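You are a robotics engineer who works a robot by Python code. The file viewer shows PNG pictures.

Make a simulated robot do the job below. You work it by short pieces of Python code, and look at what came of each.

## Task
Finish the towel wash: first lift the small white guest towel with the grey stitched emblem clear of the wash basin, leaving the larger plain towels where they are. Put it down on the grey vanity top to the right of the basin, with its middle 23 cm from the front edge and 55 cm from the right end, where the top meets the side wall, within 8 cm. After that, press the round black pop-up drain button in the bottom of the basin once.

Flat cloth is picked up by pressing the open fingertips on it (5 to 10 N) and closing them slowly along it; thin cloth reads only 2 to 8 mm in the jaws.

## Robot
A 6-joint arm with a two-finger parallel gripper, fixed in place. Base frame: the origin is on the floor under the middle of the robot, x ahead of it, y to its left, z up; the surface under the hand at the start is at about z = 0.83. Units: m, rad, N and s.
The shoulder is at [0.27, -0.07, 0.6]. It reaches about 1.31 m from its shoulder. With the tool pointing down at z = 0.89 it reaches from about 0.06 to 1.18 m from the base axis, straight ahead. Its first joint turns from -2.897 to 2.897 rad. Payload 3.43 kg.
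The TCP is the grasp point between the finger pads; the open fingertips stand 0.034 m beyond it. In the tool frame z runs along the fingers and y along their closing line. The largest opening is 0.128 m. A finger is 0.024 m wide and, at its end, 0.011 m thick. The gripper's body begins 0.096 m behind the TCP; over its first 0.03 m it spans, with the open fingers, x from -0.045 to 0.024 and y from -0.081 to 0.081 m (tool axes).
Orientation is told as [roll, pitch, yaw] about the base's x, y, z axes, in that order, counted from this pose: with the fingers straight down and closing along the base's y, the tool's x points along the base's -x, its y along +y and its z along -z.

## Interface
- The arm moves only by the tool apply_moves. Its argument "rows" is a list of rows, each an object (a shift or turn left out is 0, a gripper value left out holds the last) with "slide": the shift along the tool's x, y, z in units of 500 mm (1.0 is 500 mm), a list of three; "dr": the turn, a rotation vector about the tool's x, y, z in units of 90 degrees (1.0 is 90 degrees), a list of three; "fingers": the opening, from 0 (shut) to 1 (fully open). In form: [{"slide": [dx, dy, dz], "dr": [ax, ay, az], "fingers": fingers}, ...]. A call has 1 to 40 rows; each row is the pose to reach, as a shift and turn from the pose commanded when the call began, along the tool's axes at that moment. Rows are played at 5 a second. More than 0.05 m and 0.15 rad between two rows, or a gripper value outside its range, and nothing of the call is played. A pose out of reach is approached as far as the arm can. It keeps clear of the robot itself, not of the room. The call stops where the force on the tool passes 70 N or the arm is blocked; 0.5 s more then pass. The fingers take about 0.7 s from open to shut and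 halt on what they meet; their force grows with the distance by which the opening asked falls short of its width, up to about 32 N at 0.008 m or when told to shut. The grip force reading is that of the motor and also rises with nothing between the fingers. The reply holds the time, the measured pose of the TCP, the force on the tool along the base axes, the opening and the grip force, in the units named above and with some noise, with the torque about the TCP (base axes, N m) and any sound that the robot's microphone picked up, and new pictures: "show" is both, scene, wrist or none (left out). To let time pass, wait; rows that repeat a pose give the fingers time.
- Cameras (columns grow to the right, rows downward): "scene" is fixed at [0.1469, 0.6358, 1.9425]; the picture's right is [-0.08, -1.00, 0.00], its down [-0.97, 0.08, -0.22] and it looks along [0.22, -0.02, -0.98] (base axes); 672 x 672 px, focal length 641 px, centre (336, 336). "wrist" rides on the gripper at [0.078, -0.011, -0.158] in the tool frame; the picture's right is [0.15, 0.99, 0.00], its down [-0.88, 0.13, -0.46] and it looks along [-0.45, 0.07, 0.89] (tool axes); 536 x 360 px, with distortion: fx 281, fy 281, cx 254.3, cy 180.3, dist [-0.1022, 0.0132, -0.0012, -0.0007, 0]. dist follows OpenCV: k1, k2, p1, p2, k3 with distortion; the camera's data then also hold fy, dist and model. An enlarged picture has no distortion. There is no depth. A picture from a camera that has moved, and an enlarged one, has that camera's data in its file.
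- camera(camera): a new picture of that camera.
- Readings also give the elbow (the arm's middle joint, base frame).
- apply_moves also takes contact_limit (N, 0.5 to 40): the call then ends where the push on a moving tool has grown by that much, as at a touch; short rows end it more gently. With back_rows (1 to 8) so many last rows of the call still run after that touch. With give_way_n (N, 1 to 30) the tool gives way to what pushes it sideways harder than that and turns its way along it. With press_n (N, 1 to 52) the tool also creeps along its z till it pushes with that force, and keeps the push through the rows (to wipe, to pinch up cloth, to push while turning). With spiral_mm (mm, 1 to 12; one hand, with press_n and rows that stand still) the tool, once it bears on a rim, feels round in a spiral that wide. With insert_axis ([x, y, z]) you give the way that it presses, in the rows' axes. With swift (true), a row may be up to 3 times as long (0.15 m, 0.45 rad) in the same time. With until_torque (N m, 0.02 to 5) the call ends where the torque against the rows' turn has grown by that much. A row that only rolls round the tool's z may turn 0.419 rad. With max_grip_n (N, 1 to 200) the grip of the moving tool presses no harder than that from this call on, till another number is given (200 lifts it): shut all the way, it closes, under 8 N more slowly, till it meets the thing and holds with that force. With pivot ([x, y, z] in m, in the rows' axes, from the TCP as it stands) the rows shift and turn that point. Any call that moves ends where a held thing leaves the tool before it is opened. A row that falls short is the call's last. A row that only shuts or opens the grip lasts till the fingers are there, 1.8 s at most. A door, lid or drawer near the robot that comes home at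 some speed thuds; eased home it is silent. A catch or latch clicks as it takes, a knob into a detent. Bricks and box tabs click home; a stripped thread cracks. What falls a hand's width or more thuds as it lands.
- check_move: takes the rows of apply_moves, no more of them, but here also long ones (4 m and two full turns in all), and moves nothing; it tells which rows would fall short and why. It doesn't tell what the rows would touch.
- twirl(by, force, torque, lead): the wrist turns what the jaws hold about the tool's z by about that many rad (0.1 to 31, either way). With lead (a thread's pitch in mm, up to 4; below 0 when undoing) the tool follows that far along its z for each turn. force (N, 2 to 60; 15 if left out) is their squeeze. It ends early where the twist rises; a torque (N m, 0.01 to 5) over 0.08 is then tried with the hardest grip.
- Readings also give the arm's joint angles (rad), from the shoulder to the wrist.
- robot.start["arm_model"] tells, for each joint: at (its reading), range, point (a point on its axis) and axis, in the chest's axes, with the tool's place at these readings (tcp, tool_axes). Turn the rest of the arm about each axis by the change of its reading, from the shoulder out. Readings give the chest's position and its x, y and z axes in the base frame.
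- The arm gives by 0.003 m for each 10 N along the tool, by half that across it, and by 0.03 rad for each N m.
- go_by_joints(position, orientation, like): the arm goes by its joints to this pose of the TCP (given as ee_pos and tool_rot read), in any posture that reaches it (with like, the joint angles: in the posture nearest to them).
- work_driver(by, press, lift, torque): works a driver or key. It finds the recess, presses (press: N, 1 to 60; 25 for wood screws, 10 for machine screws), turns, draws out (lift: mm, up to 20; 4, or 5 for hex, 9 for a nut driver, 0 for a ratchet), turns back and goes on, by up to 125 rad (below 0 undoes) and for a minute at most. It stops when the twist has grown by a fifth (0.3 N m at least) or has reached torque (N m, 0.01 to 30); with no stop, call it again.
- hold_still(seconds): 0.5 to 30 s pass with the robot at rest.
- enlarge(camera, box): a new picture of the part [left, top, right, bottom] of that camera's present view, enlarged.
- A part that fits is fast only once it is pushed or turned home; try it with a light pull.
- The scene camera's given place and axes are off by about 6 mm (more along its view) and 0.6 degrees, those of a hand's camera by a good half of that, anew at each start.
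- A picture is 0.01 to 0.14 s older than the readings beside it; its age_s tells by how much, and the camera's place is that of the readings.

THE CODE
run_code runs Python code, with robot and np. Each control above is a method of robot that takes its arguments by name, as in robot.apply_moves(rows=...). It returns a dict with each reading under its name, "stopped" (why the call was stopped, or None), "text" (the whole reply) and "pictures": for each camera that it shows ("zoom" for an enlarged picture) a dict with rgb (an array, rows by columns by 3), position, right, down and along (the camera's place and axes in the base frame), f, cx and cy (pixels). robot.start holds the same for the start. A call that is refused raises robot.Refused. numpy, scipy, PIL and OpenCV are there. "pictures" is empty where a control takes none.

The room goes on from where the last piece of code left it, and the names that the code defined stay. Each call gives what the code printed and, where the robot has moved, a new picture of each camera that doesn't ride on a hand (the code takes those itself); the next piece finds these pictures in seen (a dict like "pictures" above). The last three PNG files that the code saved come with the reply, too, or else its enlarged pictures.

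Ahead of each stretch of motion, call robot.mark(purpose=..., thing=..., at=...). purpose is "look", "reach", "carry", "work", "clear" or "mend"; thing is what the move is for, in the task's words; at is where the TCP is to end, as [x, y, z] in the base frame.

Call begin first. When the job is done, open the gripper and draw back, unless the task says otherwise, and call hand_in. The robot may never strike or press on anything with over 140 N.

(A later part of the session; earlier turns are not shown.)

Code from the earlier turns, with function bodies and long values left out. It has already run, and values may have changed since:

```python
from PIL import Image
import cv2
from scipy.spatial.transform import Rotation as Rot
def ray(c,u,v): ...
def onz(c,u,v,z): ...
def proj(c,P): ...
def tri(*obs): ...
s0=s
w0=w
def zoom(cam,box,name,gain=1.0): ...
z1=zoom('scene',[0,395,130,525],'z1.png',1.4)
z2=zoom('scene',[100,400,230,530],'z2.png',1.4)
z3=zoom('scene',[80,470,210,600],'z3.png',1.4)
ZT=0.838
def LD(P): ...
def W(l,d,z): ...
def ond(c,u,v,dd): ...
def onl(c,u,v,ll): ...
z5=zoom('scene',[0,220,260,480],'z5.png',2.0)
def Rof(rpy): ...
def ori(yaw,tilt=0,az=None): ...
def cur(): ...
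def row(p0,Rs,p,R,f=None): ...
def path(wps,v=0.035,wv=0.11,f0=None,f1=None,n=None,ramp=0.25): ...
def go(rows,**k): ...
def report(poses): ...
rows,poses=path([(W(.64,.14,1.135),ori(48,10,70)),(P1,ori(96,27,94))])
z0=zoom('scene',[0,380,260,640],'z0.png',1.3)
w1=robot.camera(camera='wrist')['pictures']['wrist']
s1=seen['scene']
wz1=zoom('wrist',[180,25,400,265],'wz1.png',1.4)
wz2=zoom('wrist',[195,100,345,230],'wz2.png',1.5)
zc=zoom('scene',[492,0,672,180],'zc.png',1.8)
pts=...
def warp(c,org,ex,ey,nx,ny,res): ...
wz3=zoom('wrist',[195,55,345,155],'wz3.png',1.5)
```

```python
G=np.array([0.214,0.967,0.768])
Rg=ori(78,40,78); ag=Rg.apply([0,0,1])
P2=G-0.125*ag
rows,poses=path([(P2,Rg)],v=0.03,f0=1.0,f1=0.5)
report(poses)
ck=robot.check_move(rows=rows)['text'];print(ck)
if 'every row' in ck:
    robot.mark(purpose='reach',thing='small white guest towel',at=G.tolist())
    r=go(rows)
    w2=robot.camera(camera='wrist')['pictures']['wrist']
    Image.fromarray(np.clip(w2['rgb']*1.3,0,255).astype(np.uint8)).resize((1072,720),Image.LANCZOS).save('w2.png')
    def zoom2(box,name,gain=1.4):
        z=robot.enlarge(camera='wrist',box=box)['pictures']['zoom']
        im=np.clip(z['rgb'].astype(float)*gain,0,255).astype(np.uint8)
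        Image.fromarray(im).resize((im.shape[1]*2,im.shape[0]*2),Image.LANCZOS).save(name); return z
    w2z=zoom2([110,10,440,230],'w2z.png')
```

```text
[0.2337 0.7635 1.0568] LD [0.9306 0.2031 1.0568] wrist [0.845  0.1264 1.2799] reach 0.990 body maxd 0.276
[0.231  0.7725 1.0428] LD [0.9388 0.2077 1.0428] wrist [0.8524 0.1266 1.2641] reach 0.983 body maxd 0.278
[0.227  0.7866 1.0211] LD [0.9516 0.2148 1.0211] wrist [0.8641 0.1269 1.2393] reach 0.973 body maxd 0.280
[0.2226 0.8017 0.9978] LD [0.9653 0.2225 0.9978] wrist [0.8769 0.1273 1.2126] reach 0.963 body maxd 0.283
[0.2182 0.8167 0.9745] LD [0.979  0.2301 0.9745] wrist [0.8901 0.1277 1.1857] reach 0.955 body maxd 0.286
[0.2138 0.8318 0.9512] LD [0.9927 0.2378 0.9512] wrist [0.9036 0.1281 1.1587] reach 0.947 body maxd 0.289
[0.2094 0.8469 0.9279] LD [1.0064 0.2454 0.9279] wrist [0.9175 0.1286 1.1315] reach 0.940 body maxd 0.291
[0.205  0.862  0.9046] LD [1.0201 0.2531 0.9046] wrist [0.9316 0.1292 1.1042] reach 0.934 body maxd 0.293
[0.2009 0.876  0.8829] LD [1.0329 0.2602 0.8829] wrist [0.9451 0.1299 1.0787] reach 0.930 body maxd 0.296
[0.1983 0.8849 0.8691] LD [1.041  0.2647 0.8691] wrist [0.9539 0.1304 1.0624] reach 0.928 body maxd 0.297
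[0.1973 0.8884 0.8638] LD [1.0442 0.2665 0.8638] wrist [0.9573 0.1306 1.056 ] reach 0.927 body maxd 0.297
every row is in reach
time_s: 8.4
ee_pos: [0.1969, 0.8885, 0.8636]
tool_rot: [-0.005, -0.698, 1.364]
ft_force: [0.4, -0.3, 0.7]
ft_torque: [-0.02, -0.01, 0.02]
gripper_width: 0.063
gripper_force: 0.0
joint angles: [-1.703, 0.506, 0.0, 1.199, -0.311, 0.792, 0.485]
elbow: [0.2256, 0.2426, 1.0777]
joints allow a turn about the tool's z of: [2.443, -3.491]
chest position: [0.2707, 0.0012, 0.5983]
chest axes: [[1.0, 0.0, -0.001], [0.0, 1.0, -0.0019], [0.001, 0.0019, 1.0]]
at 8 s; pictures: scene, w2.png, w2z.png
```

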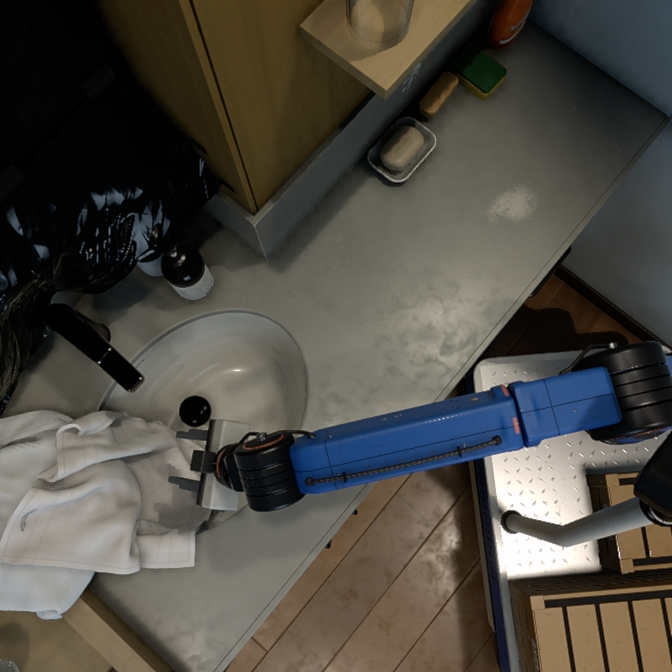

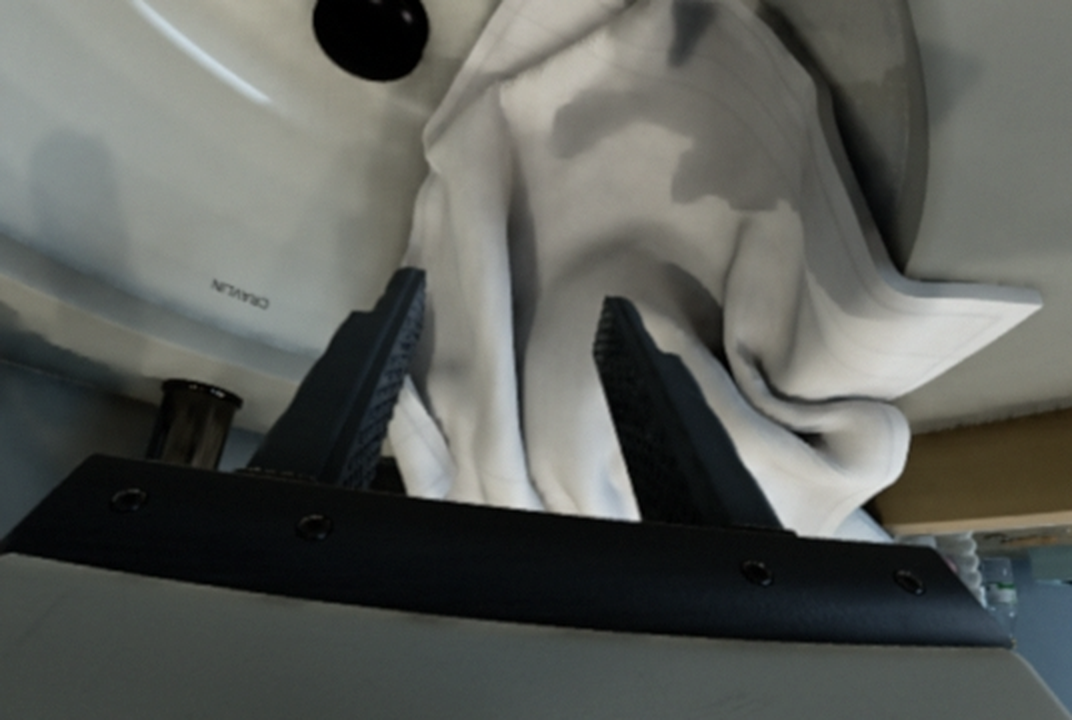

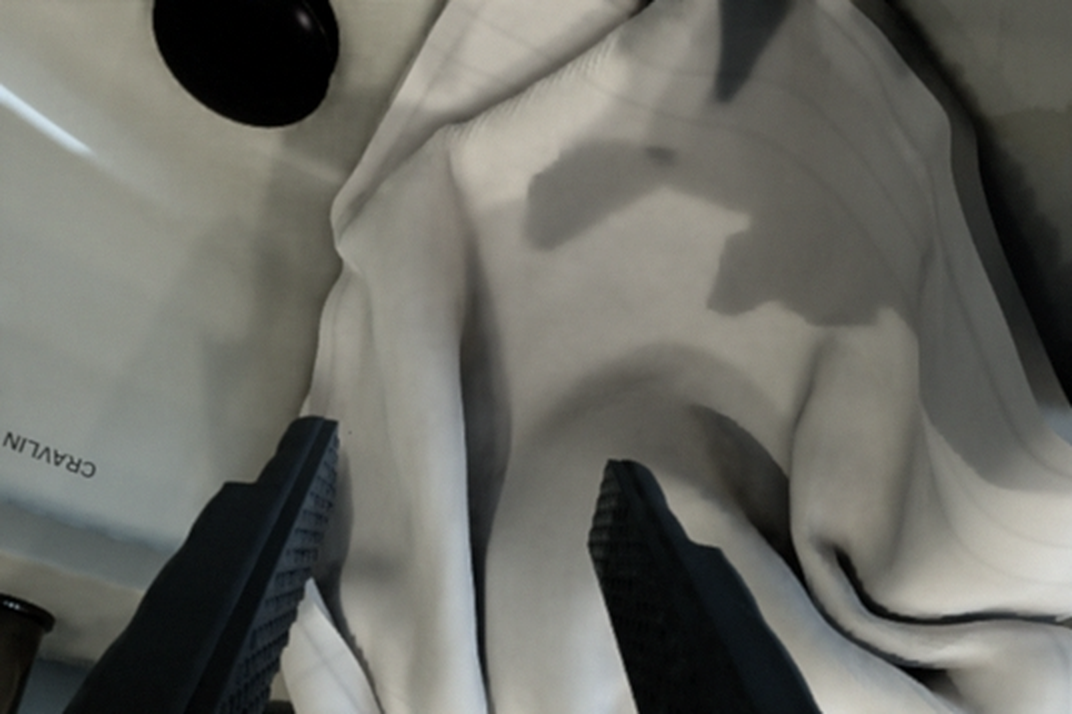

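```python
def polyd(p,poly):
    poly=np.array(poly,float);best=1e9
    for a,b in zip(poly[:-1],poly[1:]):
        t=np.clip((p-a)@(b-a)/((b-a)@(b-a)),0,1);best=min(best,np.linalg.norm(p-a-t*(b-a)))
    return best
e_w2=np.array([(455,165),(466,240),(462,320),(462,400),(467,480),(471,560),(477,640),(488,712)])/2
e_wz3=np.array([(404,170),(397,260),(391,360),(386,460),(381,560),(375,660),(373,712)])/2
e_wz2=np.array([(426,0),(422,130),(413,260),(408,380),(408,480),(420,560),(432,643)])/2
e_z2=[(0,322),(60,305),(110,294),(180,280),(260,268),(330,258),(408,243)]
for u,v in e_w2:
    o,d=ray(w2z,u,v); ts=np.arange(.18,.42,.001)
    d1=np.array([min(polyd(proj(wz3,o+t*d),e_wz3),polyd(proj(wz2,o+t*d),e_wz2)) for t in ts])
    d2=np.array([polyd(proj(z2,o+t*d),e_z2) for t in ts])
    print((u*2,v*2),'w1',o+ts[d1.argmin()]*d,'%.1f'%d1.min(),'scene',o+ts[d2.argmin()]*d,'%.1f'%d2.min())
print('foot',tri((w2z,447/2,128/2),(wz3,403/2,160/2)),tri((w2z,447/2,128/2),(z2,410,243)))
print('dimple',tri((w2z,385/2,570/2),(wz2,290/2,292/2)),tri((w2z,385/2,570/2),(z2,70,195)))
print('notch',tri((w2z,345/2,258/2),(wz3,210/2,275/2)))
print('brand',tri((w2,240/2,294/2),(wz1,83,139)),tri((w2,240/2,294/2),(z5,362,372)))
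print('corner top',tri((w2,1040/2,303/2),(wz1,387,171)),tri((w2,1040/2,303/2),(z0,502,481)))
print('foldcorner',tri((w2z,830/2,548/2),(wz2,752/2,303/2)))
print('bulge base',tri((w2z,695/2,405/2),(wz3,648/2,568/2)))
print('fold2 foot',tri((w2z,825/2,335/2),(wz3,828/2,505/2)))
print('button',tri((w2,371/2,25/2),(wz1,165,45.5)),tri((w2,371/2,25/2),(z0,504,81)))
print('G in w2z',proj(w2z,G)*2)
p,R=cur()
for sy in(-1,1):
    for sx in (-1,1): print('tip',proj(w2z,p+R.apply([sx*.012,sy*.0315,.034]))*2)
```

```text
(np.float64(455.0), np.float64(165.0)) w1 [0.2248 0.9609 0.6734] 0.1 scene [0.2266 0.9695 0.6637] 0.0
(np.float64(466.0), np.float64(240.0)) w1 [0.2207 0.9813 0.6907] 0.0 scene [0.2239 0.9984 0.6742] 0.1
(np.float64(462.0), np.float64(320.0)) w1 [0.2187 0.9821 0.7291] 0.1 scene [0.2205 0.9929 0.7204] 0.0
(np.float64(462.0), np.float64(400.0)) w1 [0.2153 0.9825 0.7645] 0.0 scene [0.2175 0.9965 0.7551] 0.1
(np.float64(467.0), np.float64(480.0)) w1 [0.2125 0.9976 0.7887] 0.1 scene [0.2136 1.0055 0.7845] 0.1
(np.float64(471.0), np.float64(560.0)) w1 [0.2094 1.0078 0.8159] 0.0 scene [0.2098 1.0115 0.8144] 0.2
(np.float64(477.0), np.float64(640.0)) w1 [0.2054 1.0163 0.8433] 0.0 scene [0.2056 1.0182 0.8427] 0.1
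(np.float64(488.0), np.float64(712.0)) w1 [0.2005 1.0312 0.8655] 0.0 scene [0.1996 1.0205 0.868 ] 7.3
foot (array([0.2272, 0.9507, 0.6666]), [0.0003988737789914693, 0.00039887377899160115]) (array([0.226 , 0.9337, 0.686 ]), [0.0024869802713429695, 0.0024869802713429127])
dimple (array([0.2478, 1.0369, 0.8095]), [0.0006049483415158267, 0.0006049483415159051]) (array([0.2434, 1.0154, 0.8185]), [0.0011615288316079717, 0.0011615288316080134])
notch (array([0.2744, 0.9935, 0.6866]), [0.0021361790651282164, 0.0021361790651283877])
brand (array([0.3722, 0.9917, 0.7887]), [0.0003929225934837422, 0.0003929225934838514]) (array([0.3711, 0.9792, 0.793 ]), [0.00632162722893898, 0.0063216272289390455])
corner top (array([0.0179, 0.895 , 0.8322]), [0.0002665163547979003, 0.00026651635479777347]) (array([0.0273, 0.88  , 0.8397]), [0.0037580159624881894, 0.003758015962488133])
foldcorner (array([0.0922, 0.9865, 0.8142]), [0.0010770937969877797, 0.0010770937969877988])
bulge base (array([0.1286, 1.018 , 0.7395]), [0.0008582482487784598, 0.0008582482487784676])
fold2 foot (array([0.086 , 0.9851, 0.7311]), [0.0013121635337251531, 0.0013121635337250684])
button (array([0.296 , 0.9183, 0.657 ]), [6.894544646601878e-05, 6.89454464658922e-05]) (array([0.2933, 0.9064, 0.671 ]), [0.0041595643421729585, 0.004159564342173139])
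G in w2z [460.4136 382.8702]
tip [328.4811 510.78  ]
tip [336.2033 418.6583]
tip [576.7058 543.9325]
tip [597.499  455.5731]
at 8 s; pictures: none, as the robot has not moved
```

```python
s2=robot.camera(camera='scene')['pictures']['scene']
pose2=cur()
zf=zoom('scene',[150,405,262,517],'zf.png',1.6)
w2b=zoom2([140,0,260,80],'w2b.png')
a=np.clip(s0['rgb'][70:170,440:600]*1.8,0,255).astype(np.uint8);b=np.clip(s1['rgb'][350:490,200:280]*1.8,0,255).astype(np.uint8)
im=Image.new('RGB',(1440,840));im.paste(Image.fromarray(a).resize((960,600),Image.BICUBIC),(0,0));im.paste(Image.fromarray(b).resize((480,840),Image.BICUBIC),(960,0));im.save('tips.png')
pose0=(np.array([0.5917,0.3587,1.1563]),Rof([0.002,0,0.001]));pose1=(np.array([0.2347,0.76,1.0622]),Rof([-0.014,-0.469,1.673]))
for sy in(-1,1):
    print('s0',(proj(s0,pose0[0]+pose0[1].apply([0,sy*.064,.034]))-[440,70])*6,'s1',(proj(s1,pose1[0]+pose1[1].apply([0,sy*.064,.034]))-[200,350])*6+[960,0],'zf',proj(zf,pose2[0]+pose2[1].apply([-.012,sy*.0315,.034])))
```

```text
s0 [679.2194 395.7422] s1 [1118.8533  172.3271] zf [114.9128 198.9268]
s0 [137.2026 434.0765] s1 [1195.0028  711.8304] zf [ 72.6146 425.5119]
at 8 s; pictures: zf.png, w2b.png, tips.png
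```

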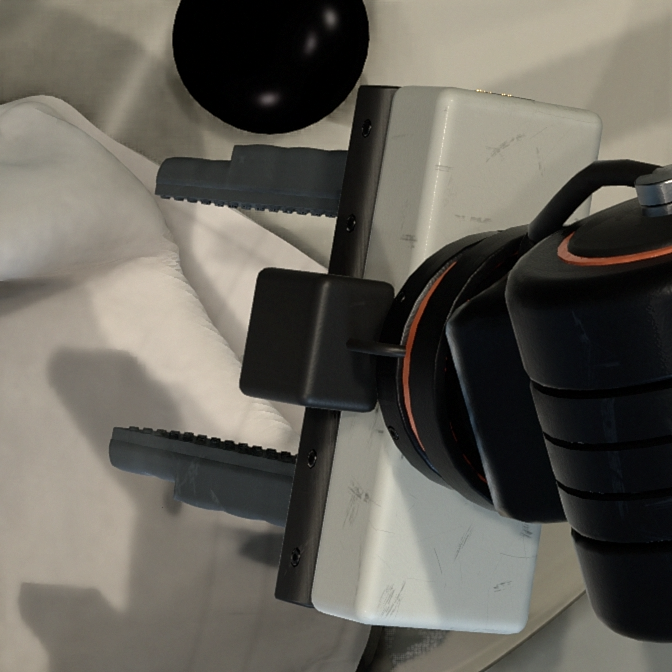

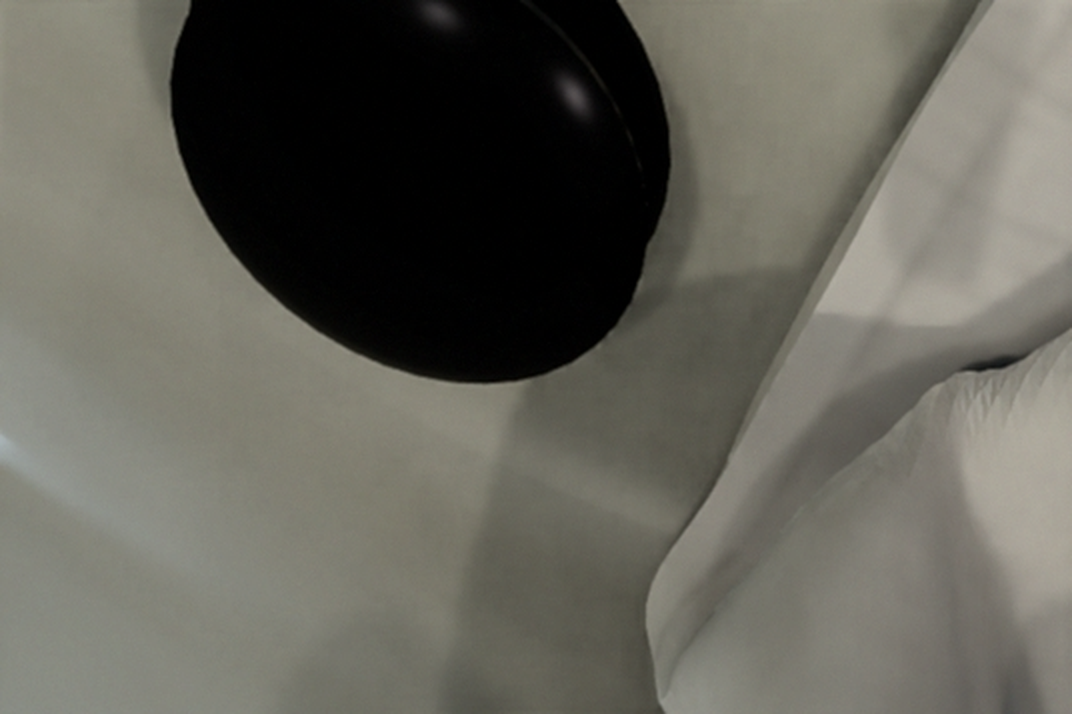

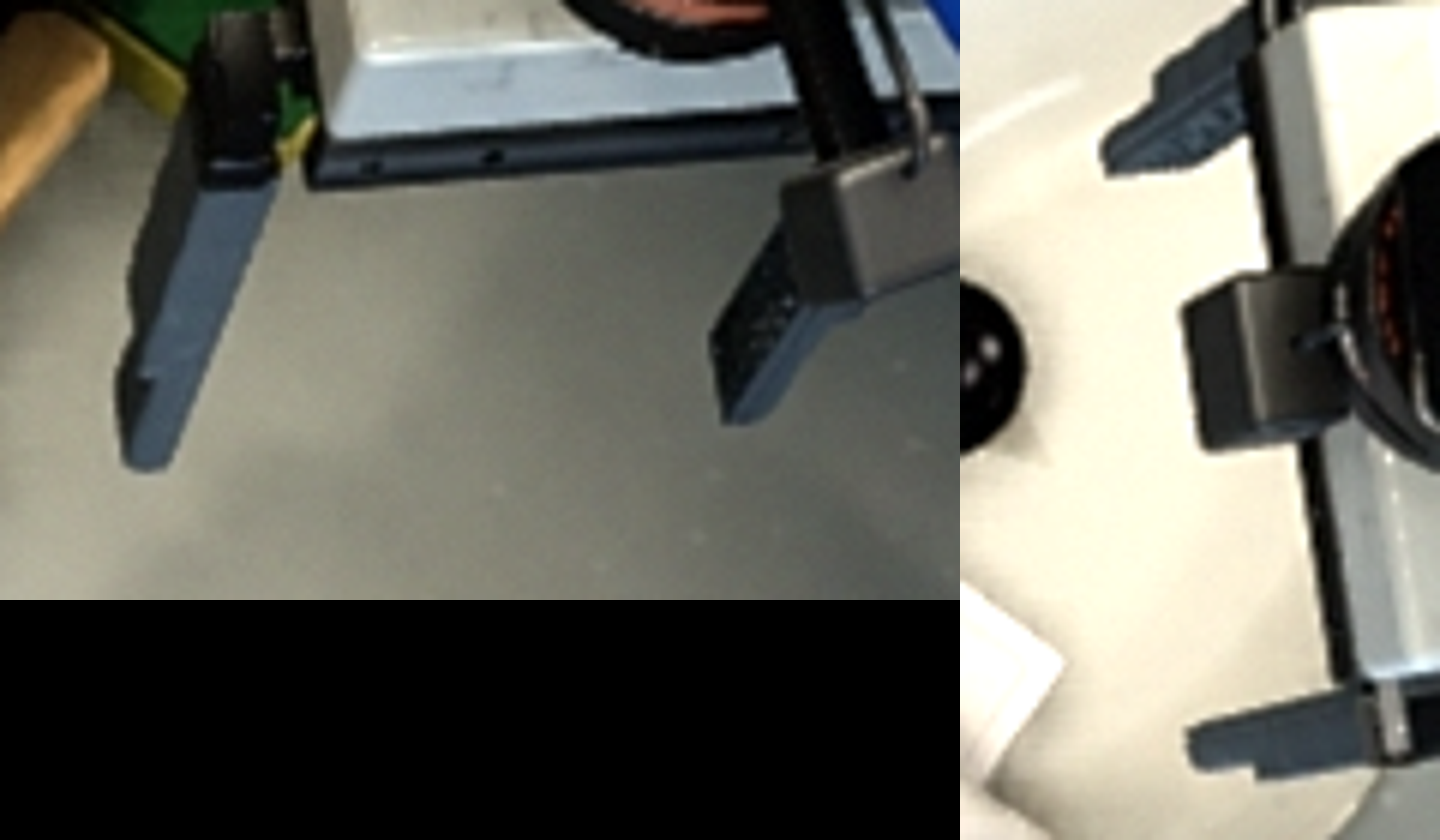

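```python
from scipy.optimize import least_squares
def is_scene(c): return c['position'][2]>1.9
def corr(c,x):
    M=np.c_[c['right'],c['down'],c['along']]; e=x[:6] if is_scene(c) else x[6:12]
    M2=M@Rot.from_rotvec(e[3:]).as_matrix(); d=dict(c); d['position']=c['position']+M@e[:3]
    d['right'],d['down'],d['along']=M2.T; return d
T=lambda ps,q:ps[0]+ps[1].apply(q)
known=[(zf,156,197,T(pose2,[-.011,-.0315,.034])),(zf,113,427,T(pose2,[-.011,.0315,.034])),
(s0,440+724/6-.5,70+424/6-.5,T(pose0,[.011,-.064,.034])),(s0,440+708/6-.5,70+343/6-.5,T(pose0,[-.011,-.064,.034])),(s0,440+170/6-.5,70+468/6-.5,T(pose0,[.011,.064,.034])),
(s1,200+147/6-.5,350+175/6-.5,T(pose1,[-.011,-.064,.034])),(s1,200+226/6-.5,350+727/6-.5,T(pose1,[-.011,.064,.034])),
(w2z,337/2,420/2,T(pose2,[.011,-.0315,.034])),(w2z,608/2,460/2,T(pose2,[.011,.0315,.034])),(w2z,588/2,542/2,T(pose2,[-.011,.0315,.034]))]
tr={'corner basin':[(z0,562,207),(wz1,246,36.5)],
'corner top':[(z0,502,481),(wz1,387,171),(w2,520,151.5)],
'emblem':[(z0,66,358),(wz1,241,310)],
'brand':[(z5,362,372),(wz1,83,139),(w2,120,147)],
'foot':[(w2z,447/2,128/2),(wz3,403/2,160/2),(z2,412,241)],
'button':[(z0,504,81),(wz1,165,45.5)],
'splash':[(s0,266,259),(w0,470,101.5)],
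'frc':[(zc,671,445),(w0,39,151.5)],
'soap':[(s0,803/2,295/2),(w0,615/2,358/2)]}
names=list(tr)
def ang(c,u,v,P):
    o,d=ray(c,u,v);q=P-o;q/=np.linalg.norm(q);return np.array([(q-d)@c['right'],(q-d)@c['down']])
def res(x):
    out=[x[:12]/np.array([.005,.005,.01,.008,.008,.008,.003,.003,.005,.005,.005,.005])]
    for c,u,v,P in known: out.append(ang(corr(c,x),u,v,P)/(0.0018 if is_scene(c) else 0.007))
    for i,n in enumerate(names):
        for c,u,v in tr[n]: out.append(ang(corr(c,x),u,v,x[12+3*i:15+3*i])/(0.0013 if is_scene(c) else 0.004))
    g=lambda n:x[12+3*names.index(n)+2]
    out.append([(g('splash')-g('frc'))/.002,(g('corner top')-.006-g('frc'))/.003])
    return np.concatenate(out)
sol=least_squares(res,np.r_[np.zeros(12),np.concatenate([tri(*tr[n])[0] for n in names])],loss='soft_l1',x_scale=0.01,diff_step=None)
X=sol.x;print(X[:12],sol.cost)
for i,n in enumerate(names):print(n,X[12+3*i:15+3*i])
cc=lambda c:corr(c,X)
for u,v in e_w2:
    o,d=ray(cc(w2z),u,v); ts=np.arange(.18,.42,.001)
    A,B,Z=cc(wz3),cc(wz2),cc(z2)
    d1=np.array([min(polyd(proj(A,o+t*d),e_wz3),polyd(proj(B,o+t*d),e_wz2)) for t in ts])
    d2=np.array([polyd(proj(Z,o+t*d),e_z2) for t in ts])
    print((u*2,v*2),'w1',o+ts[d1.argmin()]*d,'scene',o+ts[d2.argmin()]*d)
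tric=lambda *o:tri(*[(cc(c),u,v) for c,u,v in o])
print('dimple',tric((w2z,385/2,570/2),(wz2,290/2,292/2),(z2,70,195)))
print('notch',tric((w2z,345/2,258/2),(wz3,210/2,275/2)))
print('bulge base',tric((w2z,695/2,405/2),(wz3,648/2,568/2)))
print('valley/bulge',tric((w2z,510/2,455/2),(wz3,422/2,570/2),(z2,140,328)))
print('fold2 foot',tric((w2z,825/2,335/2),(wz3,828/2,505/2)))
print('spout',tric((z5,355,425),(wz1,103,230)))
```

```text
[ 0.0007 -0.0024  0.0009 -0.004  -0.009   0.0049 -0.0018  0.0005 -0.0018
  0.0013 -0.0025  0.0008] 6.474692978033928
corner basin [0.198  0.8781 0.6563]
corner top [0.0238 0.8897 0.8363]
emblem [0.1231 1.1273 0.9203]
brand [0.3756 0.9883 0.7901]
foot [0.2299 0.9495 0.6666]
button [0.2987 0.92   0.6529]
splash [0.5442 0.7421 0.8311]
frc [ 0.7585 -0.0443  0.8309]
soap [0.7326 0.4766 0.851 ]
(np.float64(455.0), np.float64(165.0)) w1 [0.2279 0.9629 0.67  ] scene [0.2276 0.9616 0.6715]
(np.float64(466.0), np.float64(240.0)) w1 [0.2238 0.9836 0.6876] scene [0.2242 0.9858 0.6856]
(np.float64(462.0), np.float64(320.0)) w1 [0.2216 0.984  0.7271] scene [0.2211 0.981  0.7296]
(np.float64(462.0), np.float64(400.0)) w1 [0.2189 0.9889 0.76  ] scene [0.2184 0.9856 0.7622]
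(np.float64(467.0), np.float64(480.0)) w1 [0.215  0.9967 0.7893] scene [0.2153 0.9993 0.7879]
(np.float64(471.0), np.float64(560.0)) w1 [0.212  1.0079 0.8162] scene [0.2119 1.007  0.8166]
(np.float64(477.0), np.float64(640.0)) w1 [0.2082 1.0183 0.8431] scene [0.208  1.0165 0.8437]
(np.float64(488.0), np.float64(712.0)) w1 [0.2033 1.0333 0.8656] scene [0.203  1.0295 0.8665]
dimple (array([0.2484, 1.029 , 0.814 ]), [0.0006846942844538577, 0.003736584205176366, 0.003359516274390339])
notch (array([0.2779, 0.9948, 0.6845]), [0.002071173933905329, 0.002071173933905492])
bulge base (array([0.1308, 1.0198, 0.738 ]), [0.0012653017534156733, 0.0012653017534156818])
valley/bulge (array([0.2016, 1.0206, 0.7623]), [0.0017009351037361202, 0.0025182942592745965, 0.001139156424520969])
fold2 foot (array([0.0877, 0.9869, 0.7293]), [0.0008017861747855206, 0.0008017861747857024])
spout (array([0.3115, 0.9415, 0.9543]), [0.0009439865031164482, 0.0009439865031165177])
at 8 s; pictures: none, as the robot has not moved
```

```python
ZT=0.831
C=np.array([0.7585,-0.0443,ZT])
a=onz(cc(s0),450/2,1340/2,ZT)
eL=(a-C)/np.linalg.norm(a-C); eD=np.array([eL[1],-eL[0],0])
TG=W(.55,.23,ZT);print(eL,eD,'target',TG)
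G=np.array([0.228,0.998,0.750]); Rg=ori(77,48,77)
rows,poses=path([(G,Rg)],v=0.018,f0=0.5,f1=0.45,ramp=0.3)
ck=robot.check_move(rows=rows)['text'];print(ck,len(rows))
if 'every row' in ck:
    robot.mark(purpose='reach',thing='small white guest towel',at=G.tolist())
    r=go(rows)
    w3=robot.camera(camera='wrist')['pictures']['wrist']
    Image.fromarray(np.clip(w3['rgb']*1.3,0,255).astype(np.uint8)).resize((1072,720),Image.LANCZOS).save('w3.png')
    z7=zoom('scene',[70,385,220,535],'z7.png',1.5)
```

```text
[-0.7095  0.7048  0.    ] [0.7048 0.7095 0.    ] target [0.5304 0.5065 0.831 ]
every row is in reach 13
time_s: 11.5
ee_pos: [0.2271, 0.9984, 0.7505]
tool_rot: [0.004, -0.84, 1.346]
ft_force: [-1.0, -0.2, 0.8]
ft_torque: [0.02, -0.02, 0.01]
gripper_width: 0.0571
gripper_force: 0.1
joint angles: [-1.667, 0.707, 0.0, 1.133, -0.473, 0.532, 0.63]
elbow: [0.232, 0.3317, 1.0044]
joints allow a turn about the tool's z of: [2.269, -3.665]
chest position: [0.2707, 0.0015, 0.5983]
chest axes: [[1.0, 0.0, -0.001], [0.0, 1.0, -0.0023], [0.001, 0.0023, 1.0]]
at 12 s; pictures: scene, w3.png, z7.png
```

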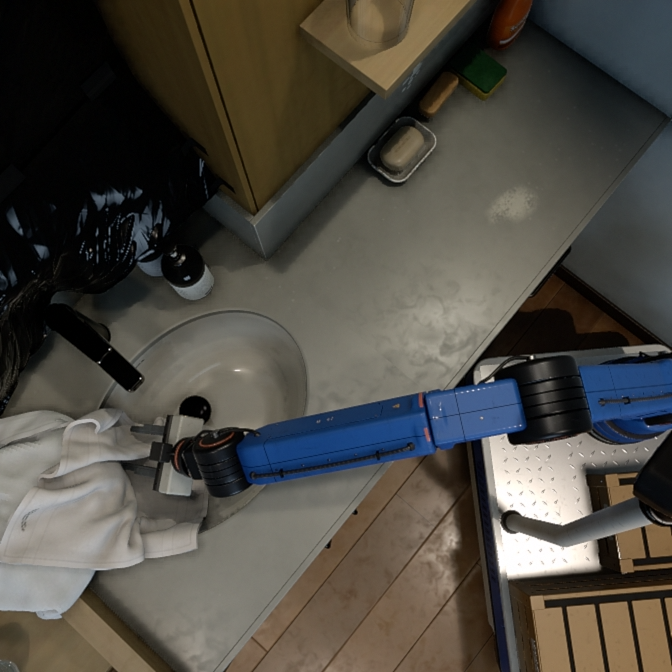

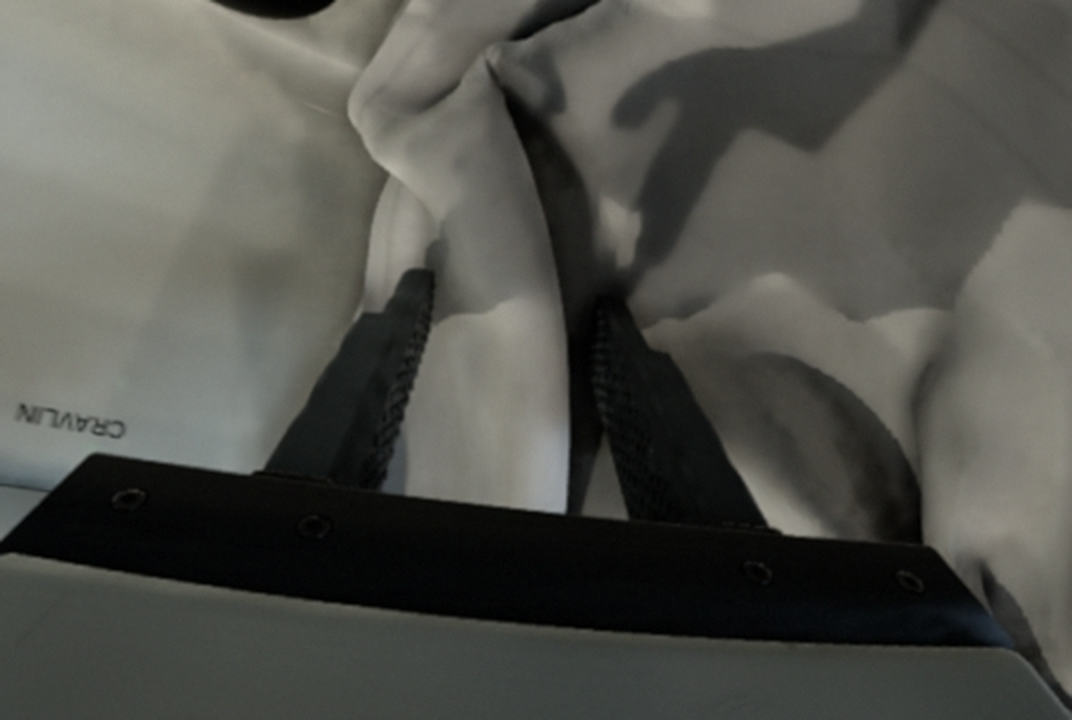

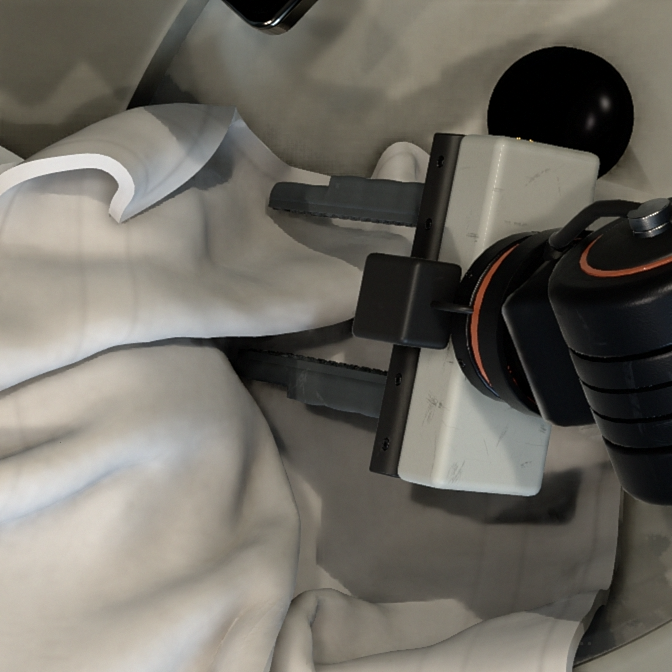

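```python
rows=[{'fingers':f} for f in (0.37,0.29,0.21,0.13,0.06,0.0,0.0,0.0)]
r=go(rows)
w4=robot.camera(camera='wrist')['pictures']['wrist']
Image.fromarray(np.clip(w4['rgb']*1.5,0,255).astype(np.uint8)).resize((1072,720),Image.LANCZOS).save('w4.png')
z8=zoom('scene',[70,385,220,535],'z8.png',1.5)
```

```text
time_s: 30.8
ee_pos: [0.2263, 0.9975, 0.7497]
tool_rot: [0.003, -0.839, 1.346]
ft_force: [-0.3, -0.4, -0.5]
mean force: [0.0, -0.08, 0.05]
ft_torque: [0.01, 0.02, -0.07]
gripper_width: 0.0078
gripper_force: 5.8
joint angles: [-1.667, 0.707, 0.0, 1.131, -0.469, 0.536, 0.627]
elbow: [0.232, 0.3317, 1.0044]
joints allow a turn about the tool's z of: [2.269, -3.665]
chest position: [0.2707, 0.0015, 0.5983]
chest axes: [[1.0, 0.0, -0.001], [0.0, 1.0, -0.0023], [0.001, 0.0023, 1.0]]
at 31 s; pictures: scene, w4.png, z8.png
```

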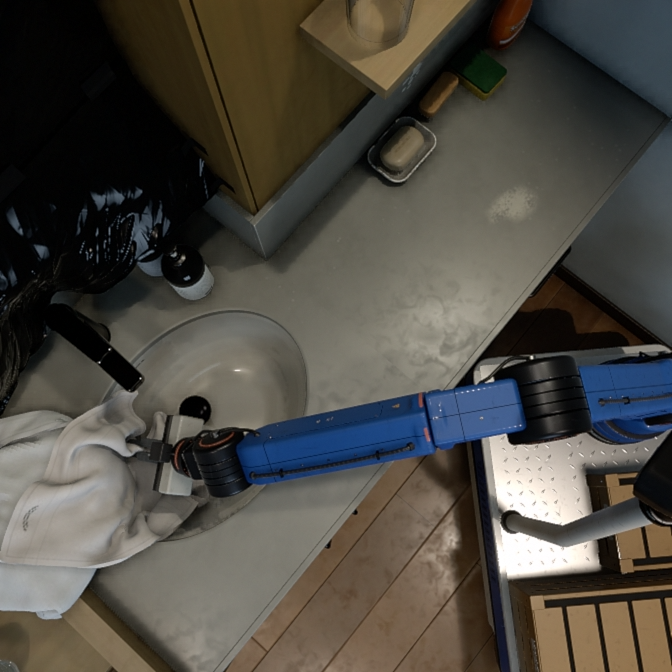

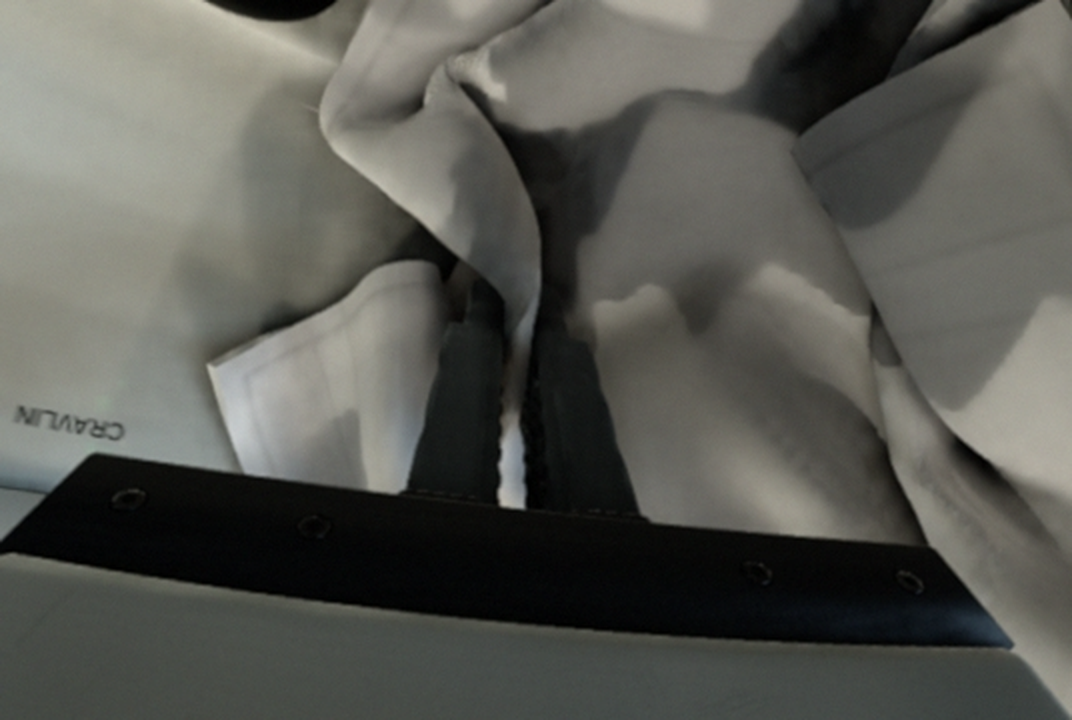

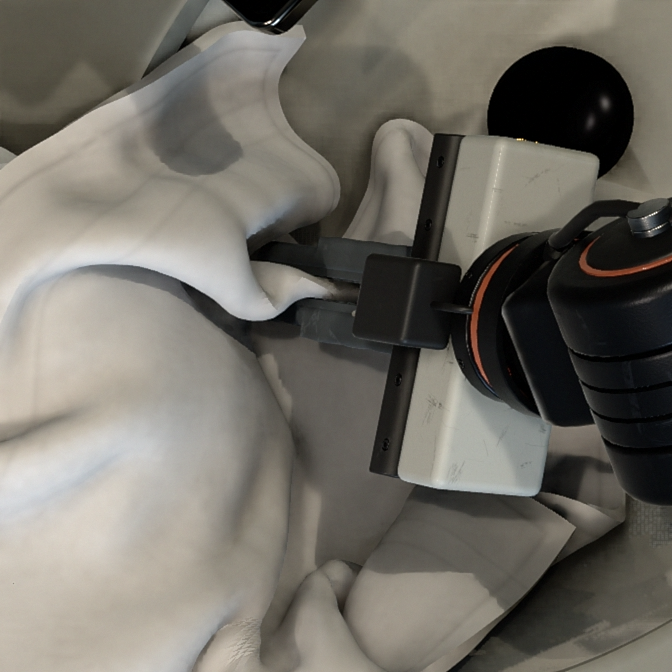

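```python
rows,poses=path([([0.200,0.945,0.84],ori(77,47,77)),([0.185,0.905,1.0],ori(77,45,80))],v=0.022)
for q in rows:q['fingers']=0.0
report(poses[::3])
ck=robot.check_move(rows=rows)['text'];print(ck,len(rows))
def wshot(name,g=1.4):
    w=robot.camera(camera='wrist')['pictures']['wrist']
    Image.fromarray(np.clip(w['rgb']*g,0,255).astype(np.uint8)).resize((1072,720),Image.LANCZOS).save(name);return w
if 'every row' in ck:
    robot.mark(purpose='carry',thing='small white guest towel',at=[0.57,0.455,0.885])
    r=go(rows)
    w5=wshot('w5.png')
    z9=zoom('scene',[0,380,260,640],'z9.png',1.3)
```

```text
[0.2253 0.9956 0.7526] LD [1.1111 0.362  0.7526] wrist [1.0119 0.204  0.9204] reach 0.944 body maxd 0.380
[0.2146 0.9746 0.7852] LD [1.1039 0.3395 0.7852] wrist [1.006  0.182  0.9542] reach 0.939 body maxd 0.358
[0.2004 0.9458 0.8382] LD [1.0937 0.3091 0.8382] wrist [0.997  0.153  1.0093] reach 0.938 body maxd 0.328
[0.1916 0.9258 0.8958] LD [1.0858 0.2887 0.8958] wrist [0.9884 0.1356 1.0692] reach 0.951 body maxd 0.310
[0.187  0.9124 0.9568] LD [1.0797 0.276  0.9568] wrist [0.9802 0.1271 1.1327] reach 0.974 body maxd 0.300
[0.1852 0.9056 0.9965] LD [1.0762 0.2698 0.9965] wrist [0.975  0.1238 1.1739] reach 0.992 body maxd 0.295
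every row is in reach 17
time_s: 34.5
ee_pos: [0.1841, 0.9065, 0.9995]
tool_rot: [0.047, -0.784, 1.33]
ft_force: [-0.5, -0.1, -0.3]
ft_torque: [0.01, -0.04, -0.02]
gripper_width: 0.0078
gripper_force: 5.3
joint angles: [-1.716, 0.536, 0.0, 0.897, -0.276, 0.967, 0.435]
elbow: [0.221, 0.2573, 1.068]
joints allow a turn about the tool's z of: [2.443, -3.316]
chest position: [0.2707, 0.0013, 0.5983]
chest axes: [[1.0, 0.0, -0.001], [0.0, 1.0, -0.0019], [0.001, 0.0019, 1.0]]
at 35 s; pictures: scene, w5.png, z9.png
```

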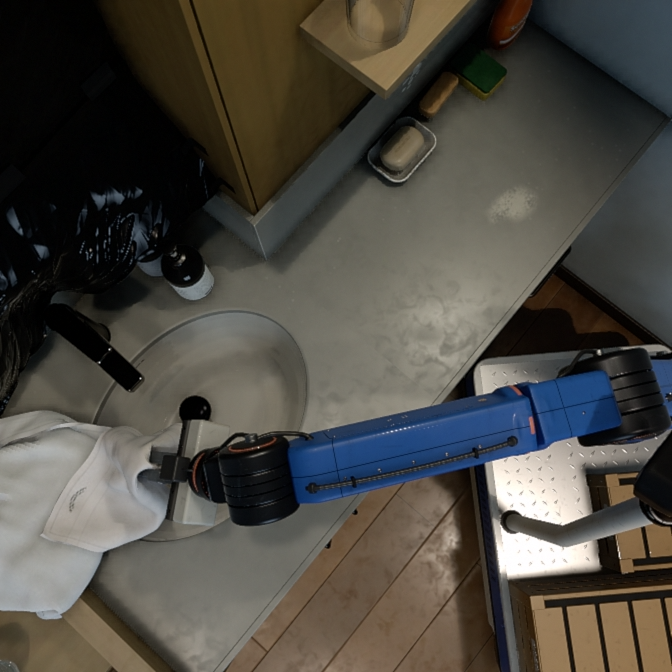

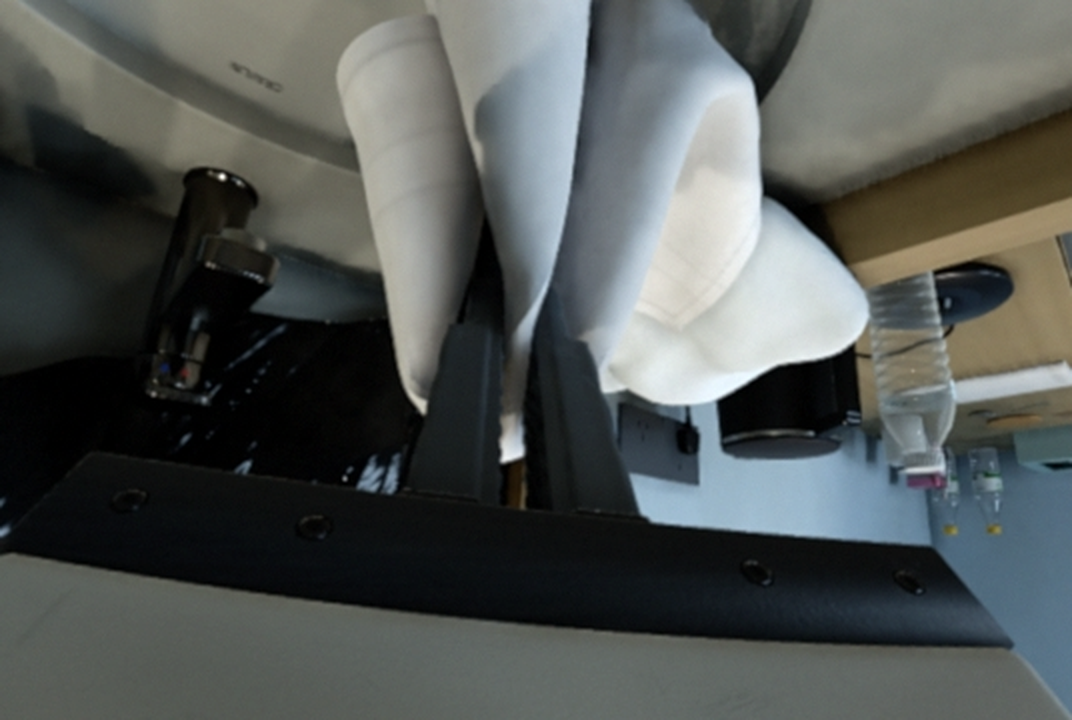

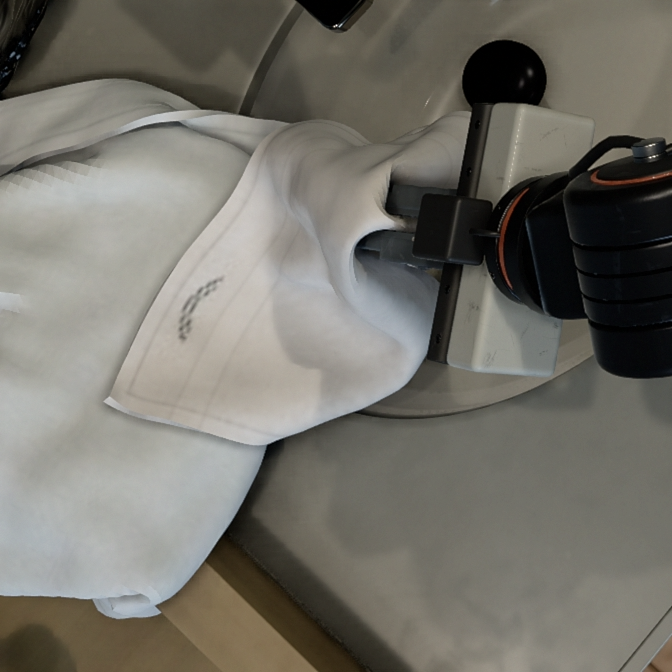

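```python
P5=W(0.70,0.195,1.22)
rows,poses=path([([0.21,0.825,1.155],ori(79,47,80)),([0.29,0.725,1.222],ori(80,45,80)),(P5,ori(80,40,80))],v=0.028)
for q in rows:q['fingers']=0.0
report(poses[::2])
ck=robot.check_move(rows=rows)['text'];print(ck,len(rows))
if 'every row' in ck:
    robot.mark(purpose='carry',thing='small white guest towel',at=[0.57,0.455,0.885])
    r=go(rows)
    w6=wshot('w6.png')
    z10=zoom('scene',[180,150,420,390],'z10.png',1.3)
```

```text
[0.1842 0.9051 1.003 ] LD [1.0765 0.2688 1.003 ] wrist [0.9751 0.123  1.1803] reach 0.995 body maxd 0.295
[0.1849 0.8968 1.0229] LD [1.0702 0.2635 1.0229] wrist [0.9681 0.1167 1.1991] reach 0.999 body maxd 0.289
[0.187  0.8811 1.0594] LD [1.0576 0.2537 1.0594] wrist [0.9545 0.1054 1.2336] reach 1.006 body maxd 0.279
[0.1933 0.8577 1.1064] LD [1.0366 0.2416 1.1064] wrist [0.9323 0.0916 1.2785] reach 1.015 body maxd 0.266
[0.2069 0.8299 1.1489] LD [1.0074 0.2315 1.1489] wrist [0.9027 0.0808 1.32  ] reach 1.022 body maxd 0.256
[0.2302 0.7969 1.1833] LD [0.9676 0.2245 1.1833] wrist [0.8633 0.0744 1.3553] reach 1.023 body maxd 0.249
[0.261  0.7594 1.2084] LD [0.9194 0.2196 1.2084] wrist [0.8164 0.0714 1.3829] reach 1.019 body maxd 0.246
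[0.2948 0.7193 1.2235] LD [0.8671 0.2149 1.2235] wrist [0.7661 0.0696 1.4015] reach 1.010 body maxd 0.243
[0.3284 0.6779 1.2286] LD [0.8141 0.2093 1.2286] wrist [0.7156 0.0676 1.4109] reach 0.996 body maxd 0.239
[0.361  0.6367 1.2267] LD [0.762  0.203  1.2267] wrist [0.6663 0.0653 1.4135] reach 0.979 body maxd 0.235
[0.3846 0.6064 1.2229] LD [0.7239 0.1981 1.2229] wrist [0.6303 0.0636 1.413 ] reach 0.966 body maxd 0.232
[0.3971 0.5902 1.2204] LD [0.7035 0.1955 1.2204] wrist [0.6112 0.0627 1.4124] reach 0.960 body maxd 0.230
every row is in reach 24
time_s: 43.0
ee_pos: [0.4008, 0.5847, 1.2182]
tool_rot: [0.005, -0.704, 1.392]
ft_force: [-0.3, 0.0, -0.9]
ft_torque: [-0.01, 0.02, -0.03]
gripper_width: 0.0078
gripper_force: 5.3
joint angles: [-1.368, 0.059, 0.0, 1.082, 0.021, 1.295, -0.024]
elbow: [0.2819, 0.0083, 1.1674]
joints allow a turn about the tool's z of: [2.967, -2.967]
chest position: [0.2704, -0.0005, 0.5988]
chest axes: [[1.0, -0.0001, -0.0012], [0.0001, 1.0, -0.0006], [0.0012, 0.0006, 1.0]]
at 44 s; pictures: scene, w6.png, z10.png
```

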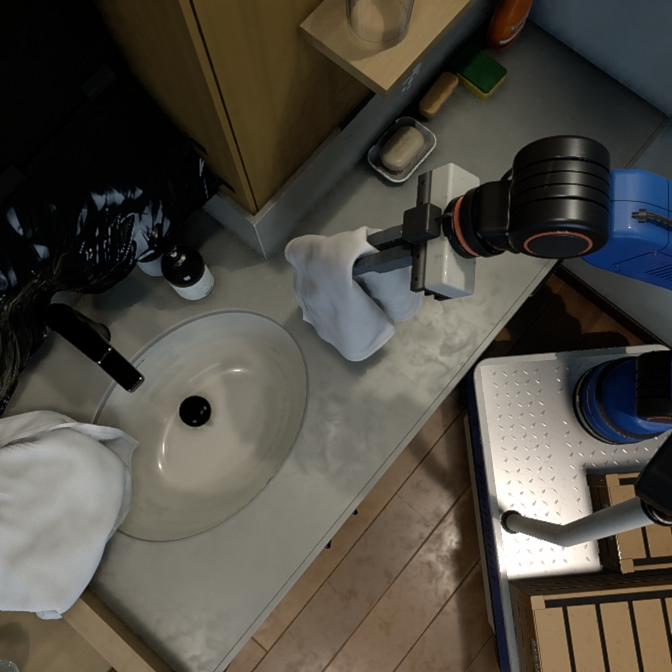

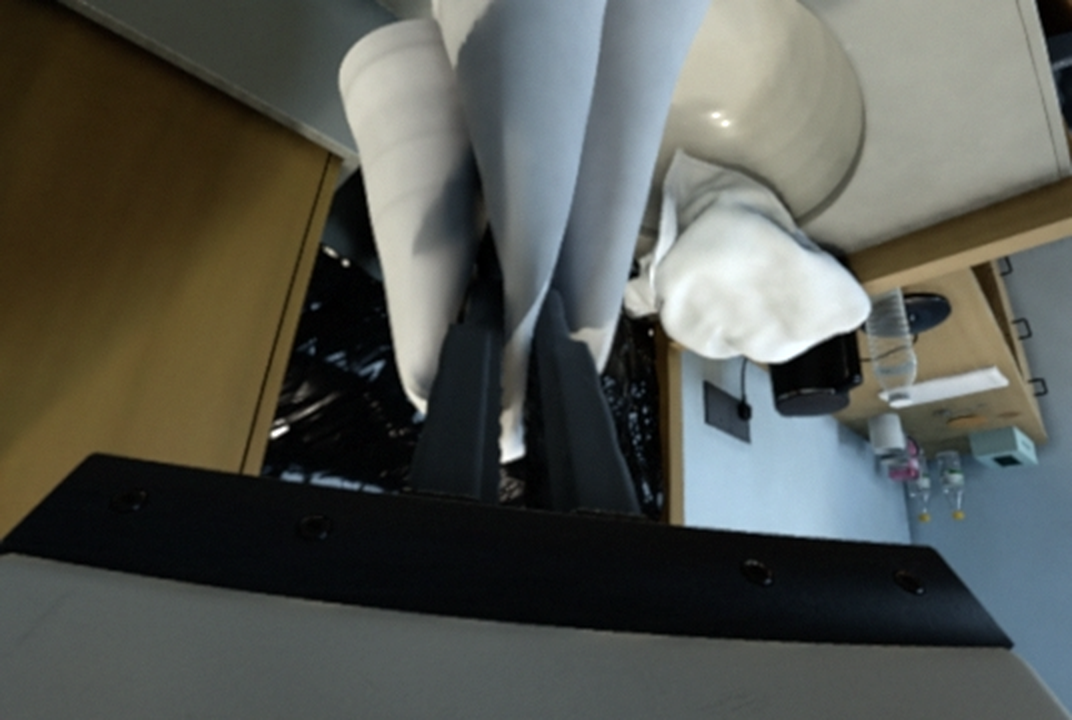

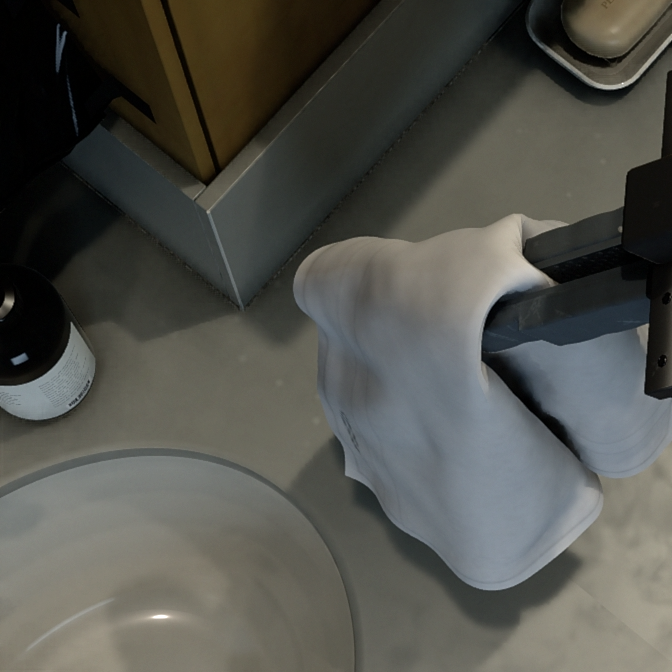

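```python
S=cc(s0)
for dd in (0.41,0.43):
    p=ond(S,301,26,dd);print('shelf',LD(p),LD(onz(S,386,90,p[2])))
print('splash',LD(onz(S,266,259,ZT)),'basinR',LD(onz(S,295,340,ZT)),'dish',LD(onz(S,398,183,ZT+.02)),LD(onz(S,368,160,ZT+.02)))
for u,v,z_ in((304,320,.88),(355,360,.93),(395,330,.93),(420,300,.97),(285,250,1.05)):print(LD(onz(S,u,v,z_)))
P6=W(0.462,0.205,0.885)
rows,poses=path([(W(0.625,0.205,1.135),ori(80,41,80)),(W(0.555,0.212,1.0),ori(83,41,83)),(P6,ori(86,40,86))],v=0.02)
for q in rows:q['fingers']=0.0
for p,R in poses[::2]:
    b=np.array([LD(p+R.apply([x,y,z])) for x in(-.045,.03) for y in (-.081,0,.081) for z in (-.096,-.13,-.17)])
    dist=np.linalg.norm(np.c_[np.maximum(0,b[:,0]-.575),np.maximum(0,.278-b[:,1]),np.maximum(0,1.23-b[:,2])],axis=1).min()
    print(LD(p),'%.3f'%dist)
print(robot.check_move(rows=rows)['text'],len(rows),P6)
```

```text
shelf [0.5594 0.41   1.3048] [0.5604 0.2844 1.3048]
shelf [0.5397 0.43   1.2691] [0.5408 0.2974 1.2691]
splash [0.7061 0.4069 0.831 ] basinR [0.7859 0.2675 0.831 ] dish [0.4442 0.3121 0.851 ] [0.4442 0.3836 0.851 ]
[0.7552 0.2691 0.88  ]
[0.7598 0.1533 0.93  ]
[0.6804 0.1354 0.93  ]
[0.6268 0.1326 0.97  ]
[0.7181 0.3249 1.05  ]
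[0.6954 0.1944 1.2165] 0.071
[0.6864 0.1957 1.2074] 0.066
[0.67   0.1982 1.1903] 0.058
[0.6473 0.2016 1.1648] 0.054
[0.6248 0.205  1.1347] 0.051
[0.6059 0.208  1.1022] 0.054
[0.5893 0.2102 1.068 ] 0.071
[0.573  0.2116 1.0336] 0.089
[0.5551 0.212  1.0002] 0.106
[0.5343 0.2112 0.9688] 0.128
[0.5108 0.2096 0.9392] 0.153
[0.4882 0.2076 0.9134] 0.175
[0.4722 0.206  0.896 ] 0.191
[0.4636 0.2052 0.8867] 0.200
every row is in reach 28 [0.5752 0.4267 0.885 ]
at 44 s; pictures: scene
```

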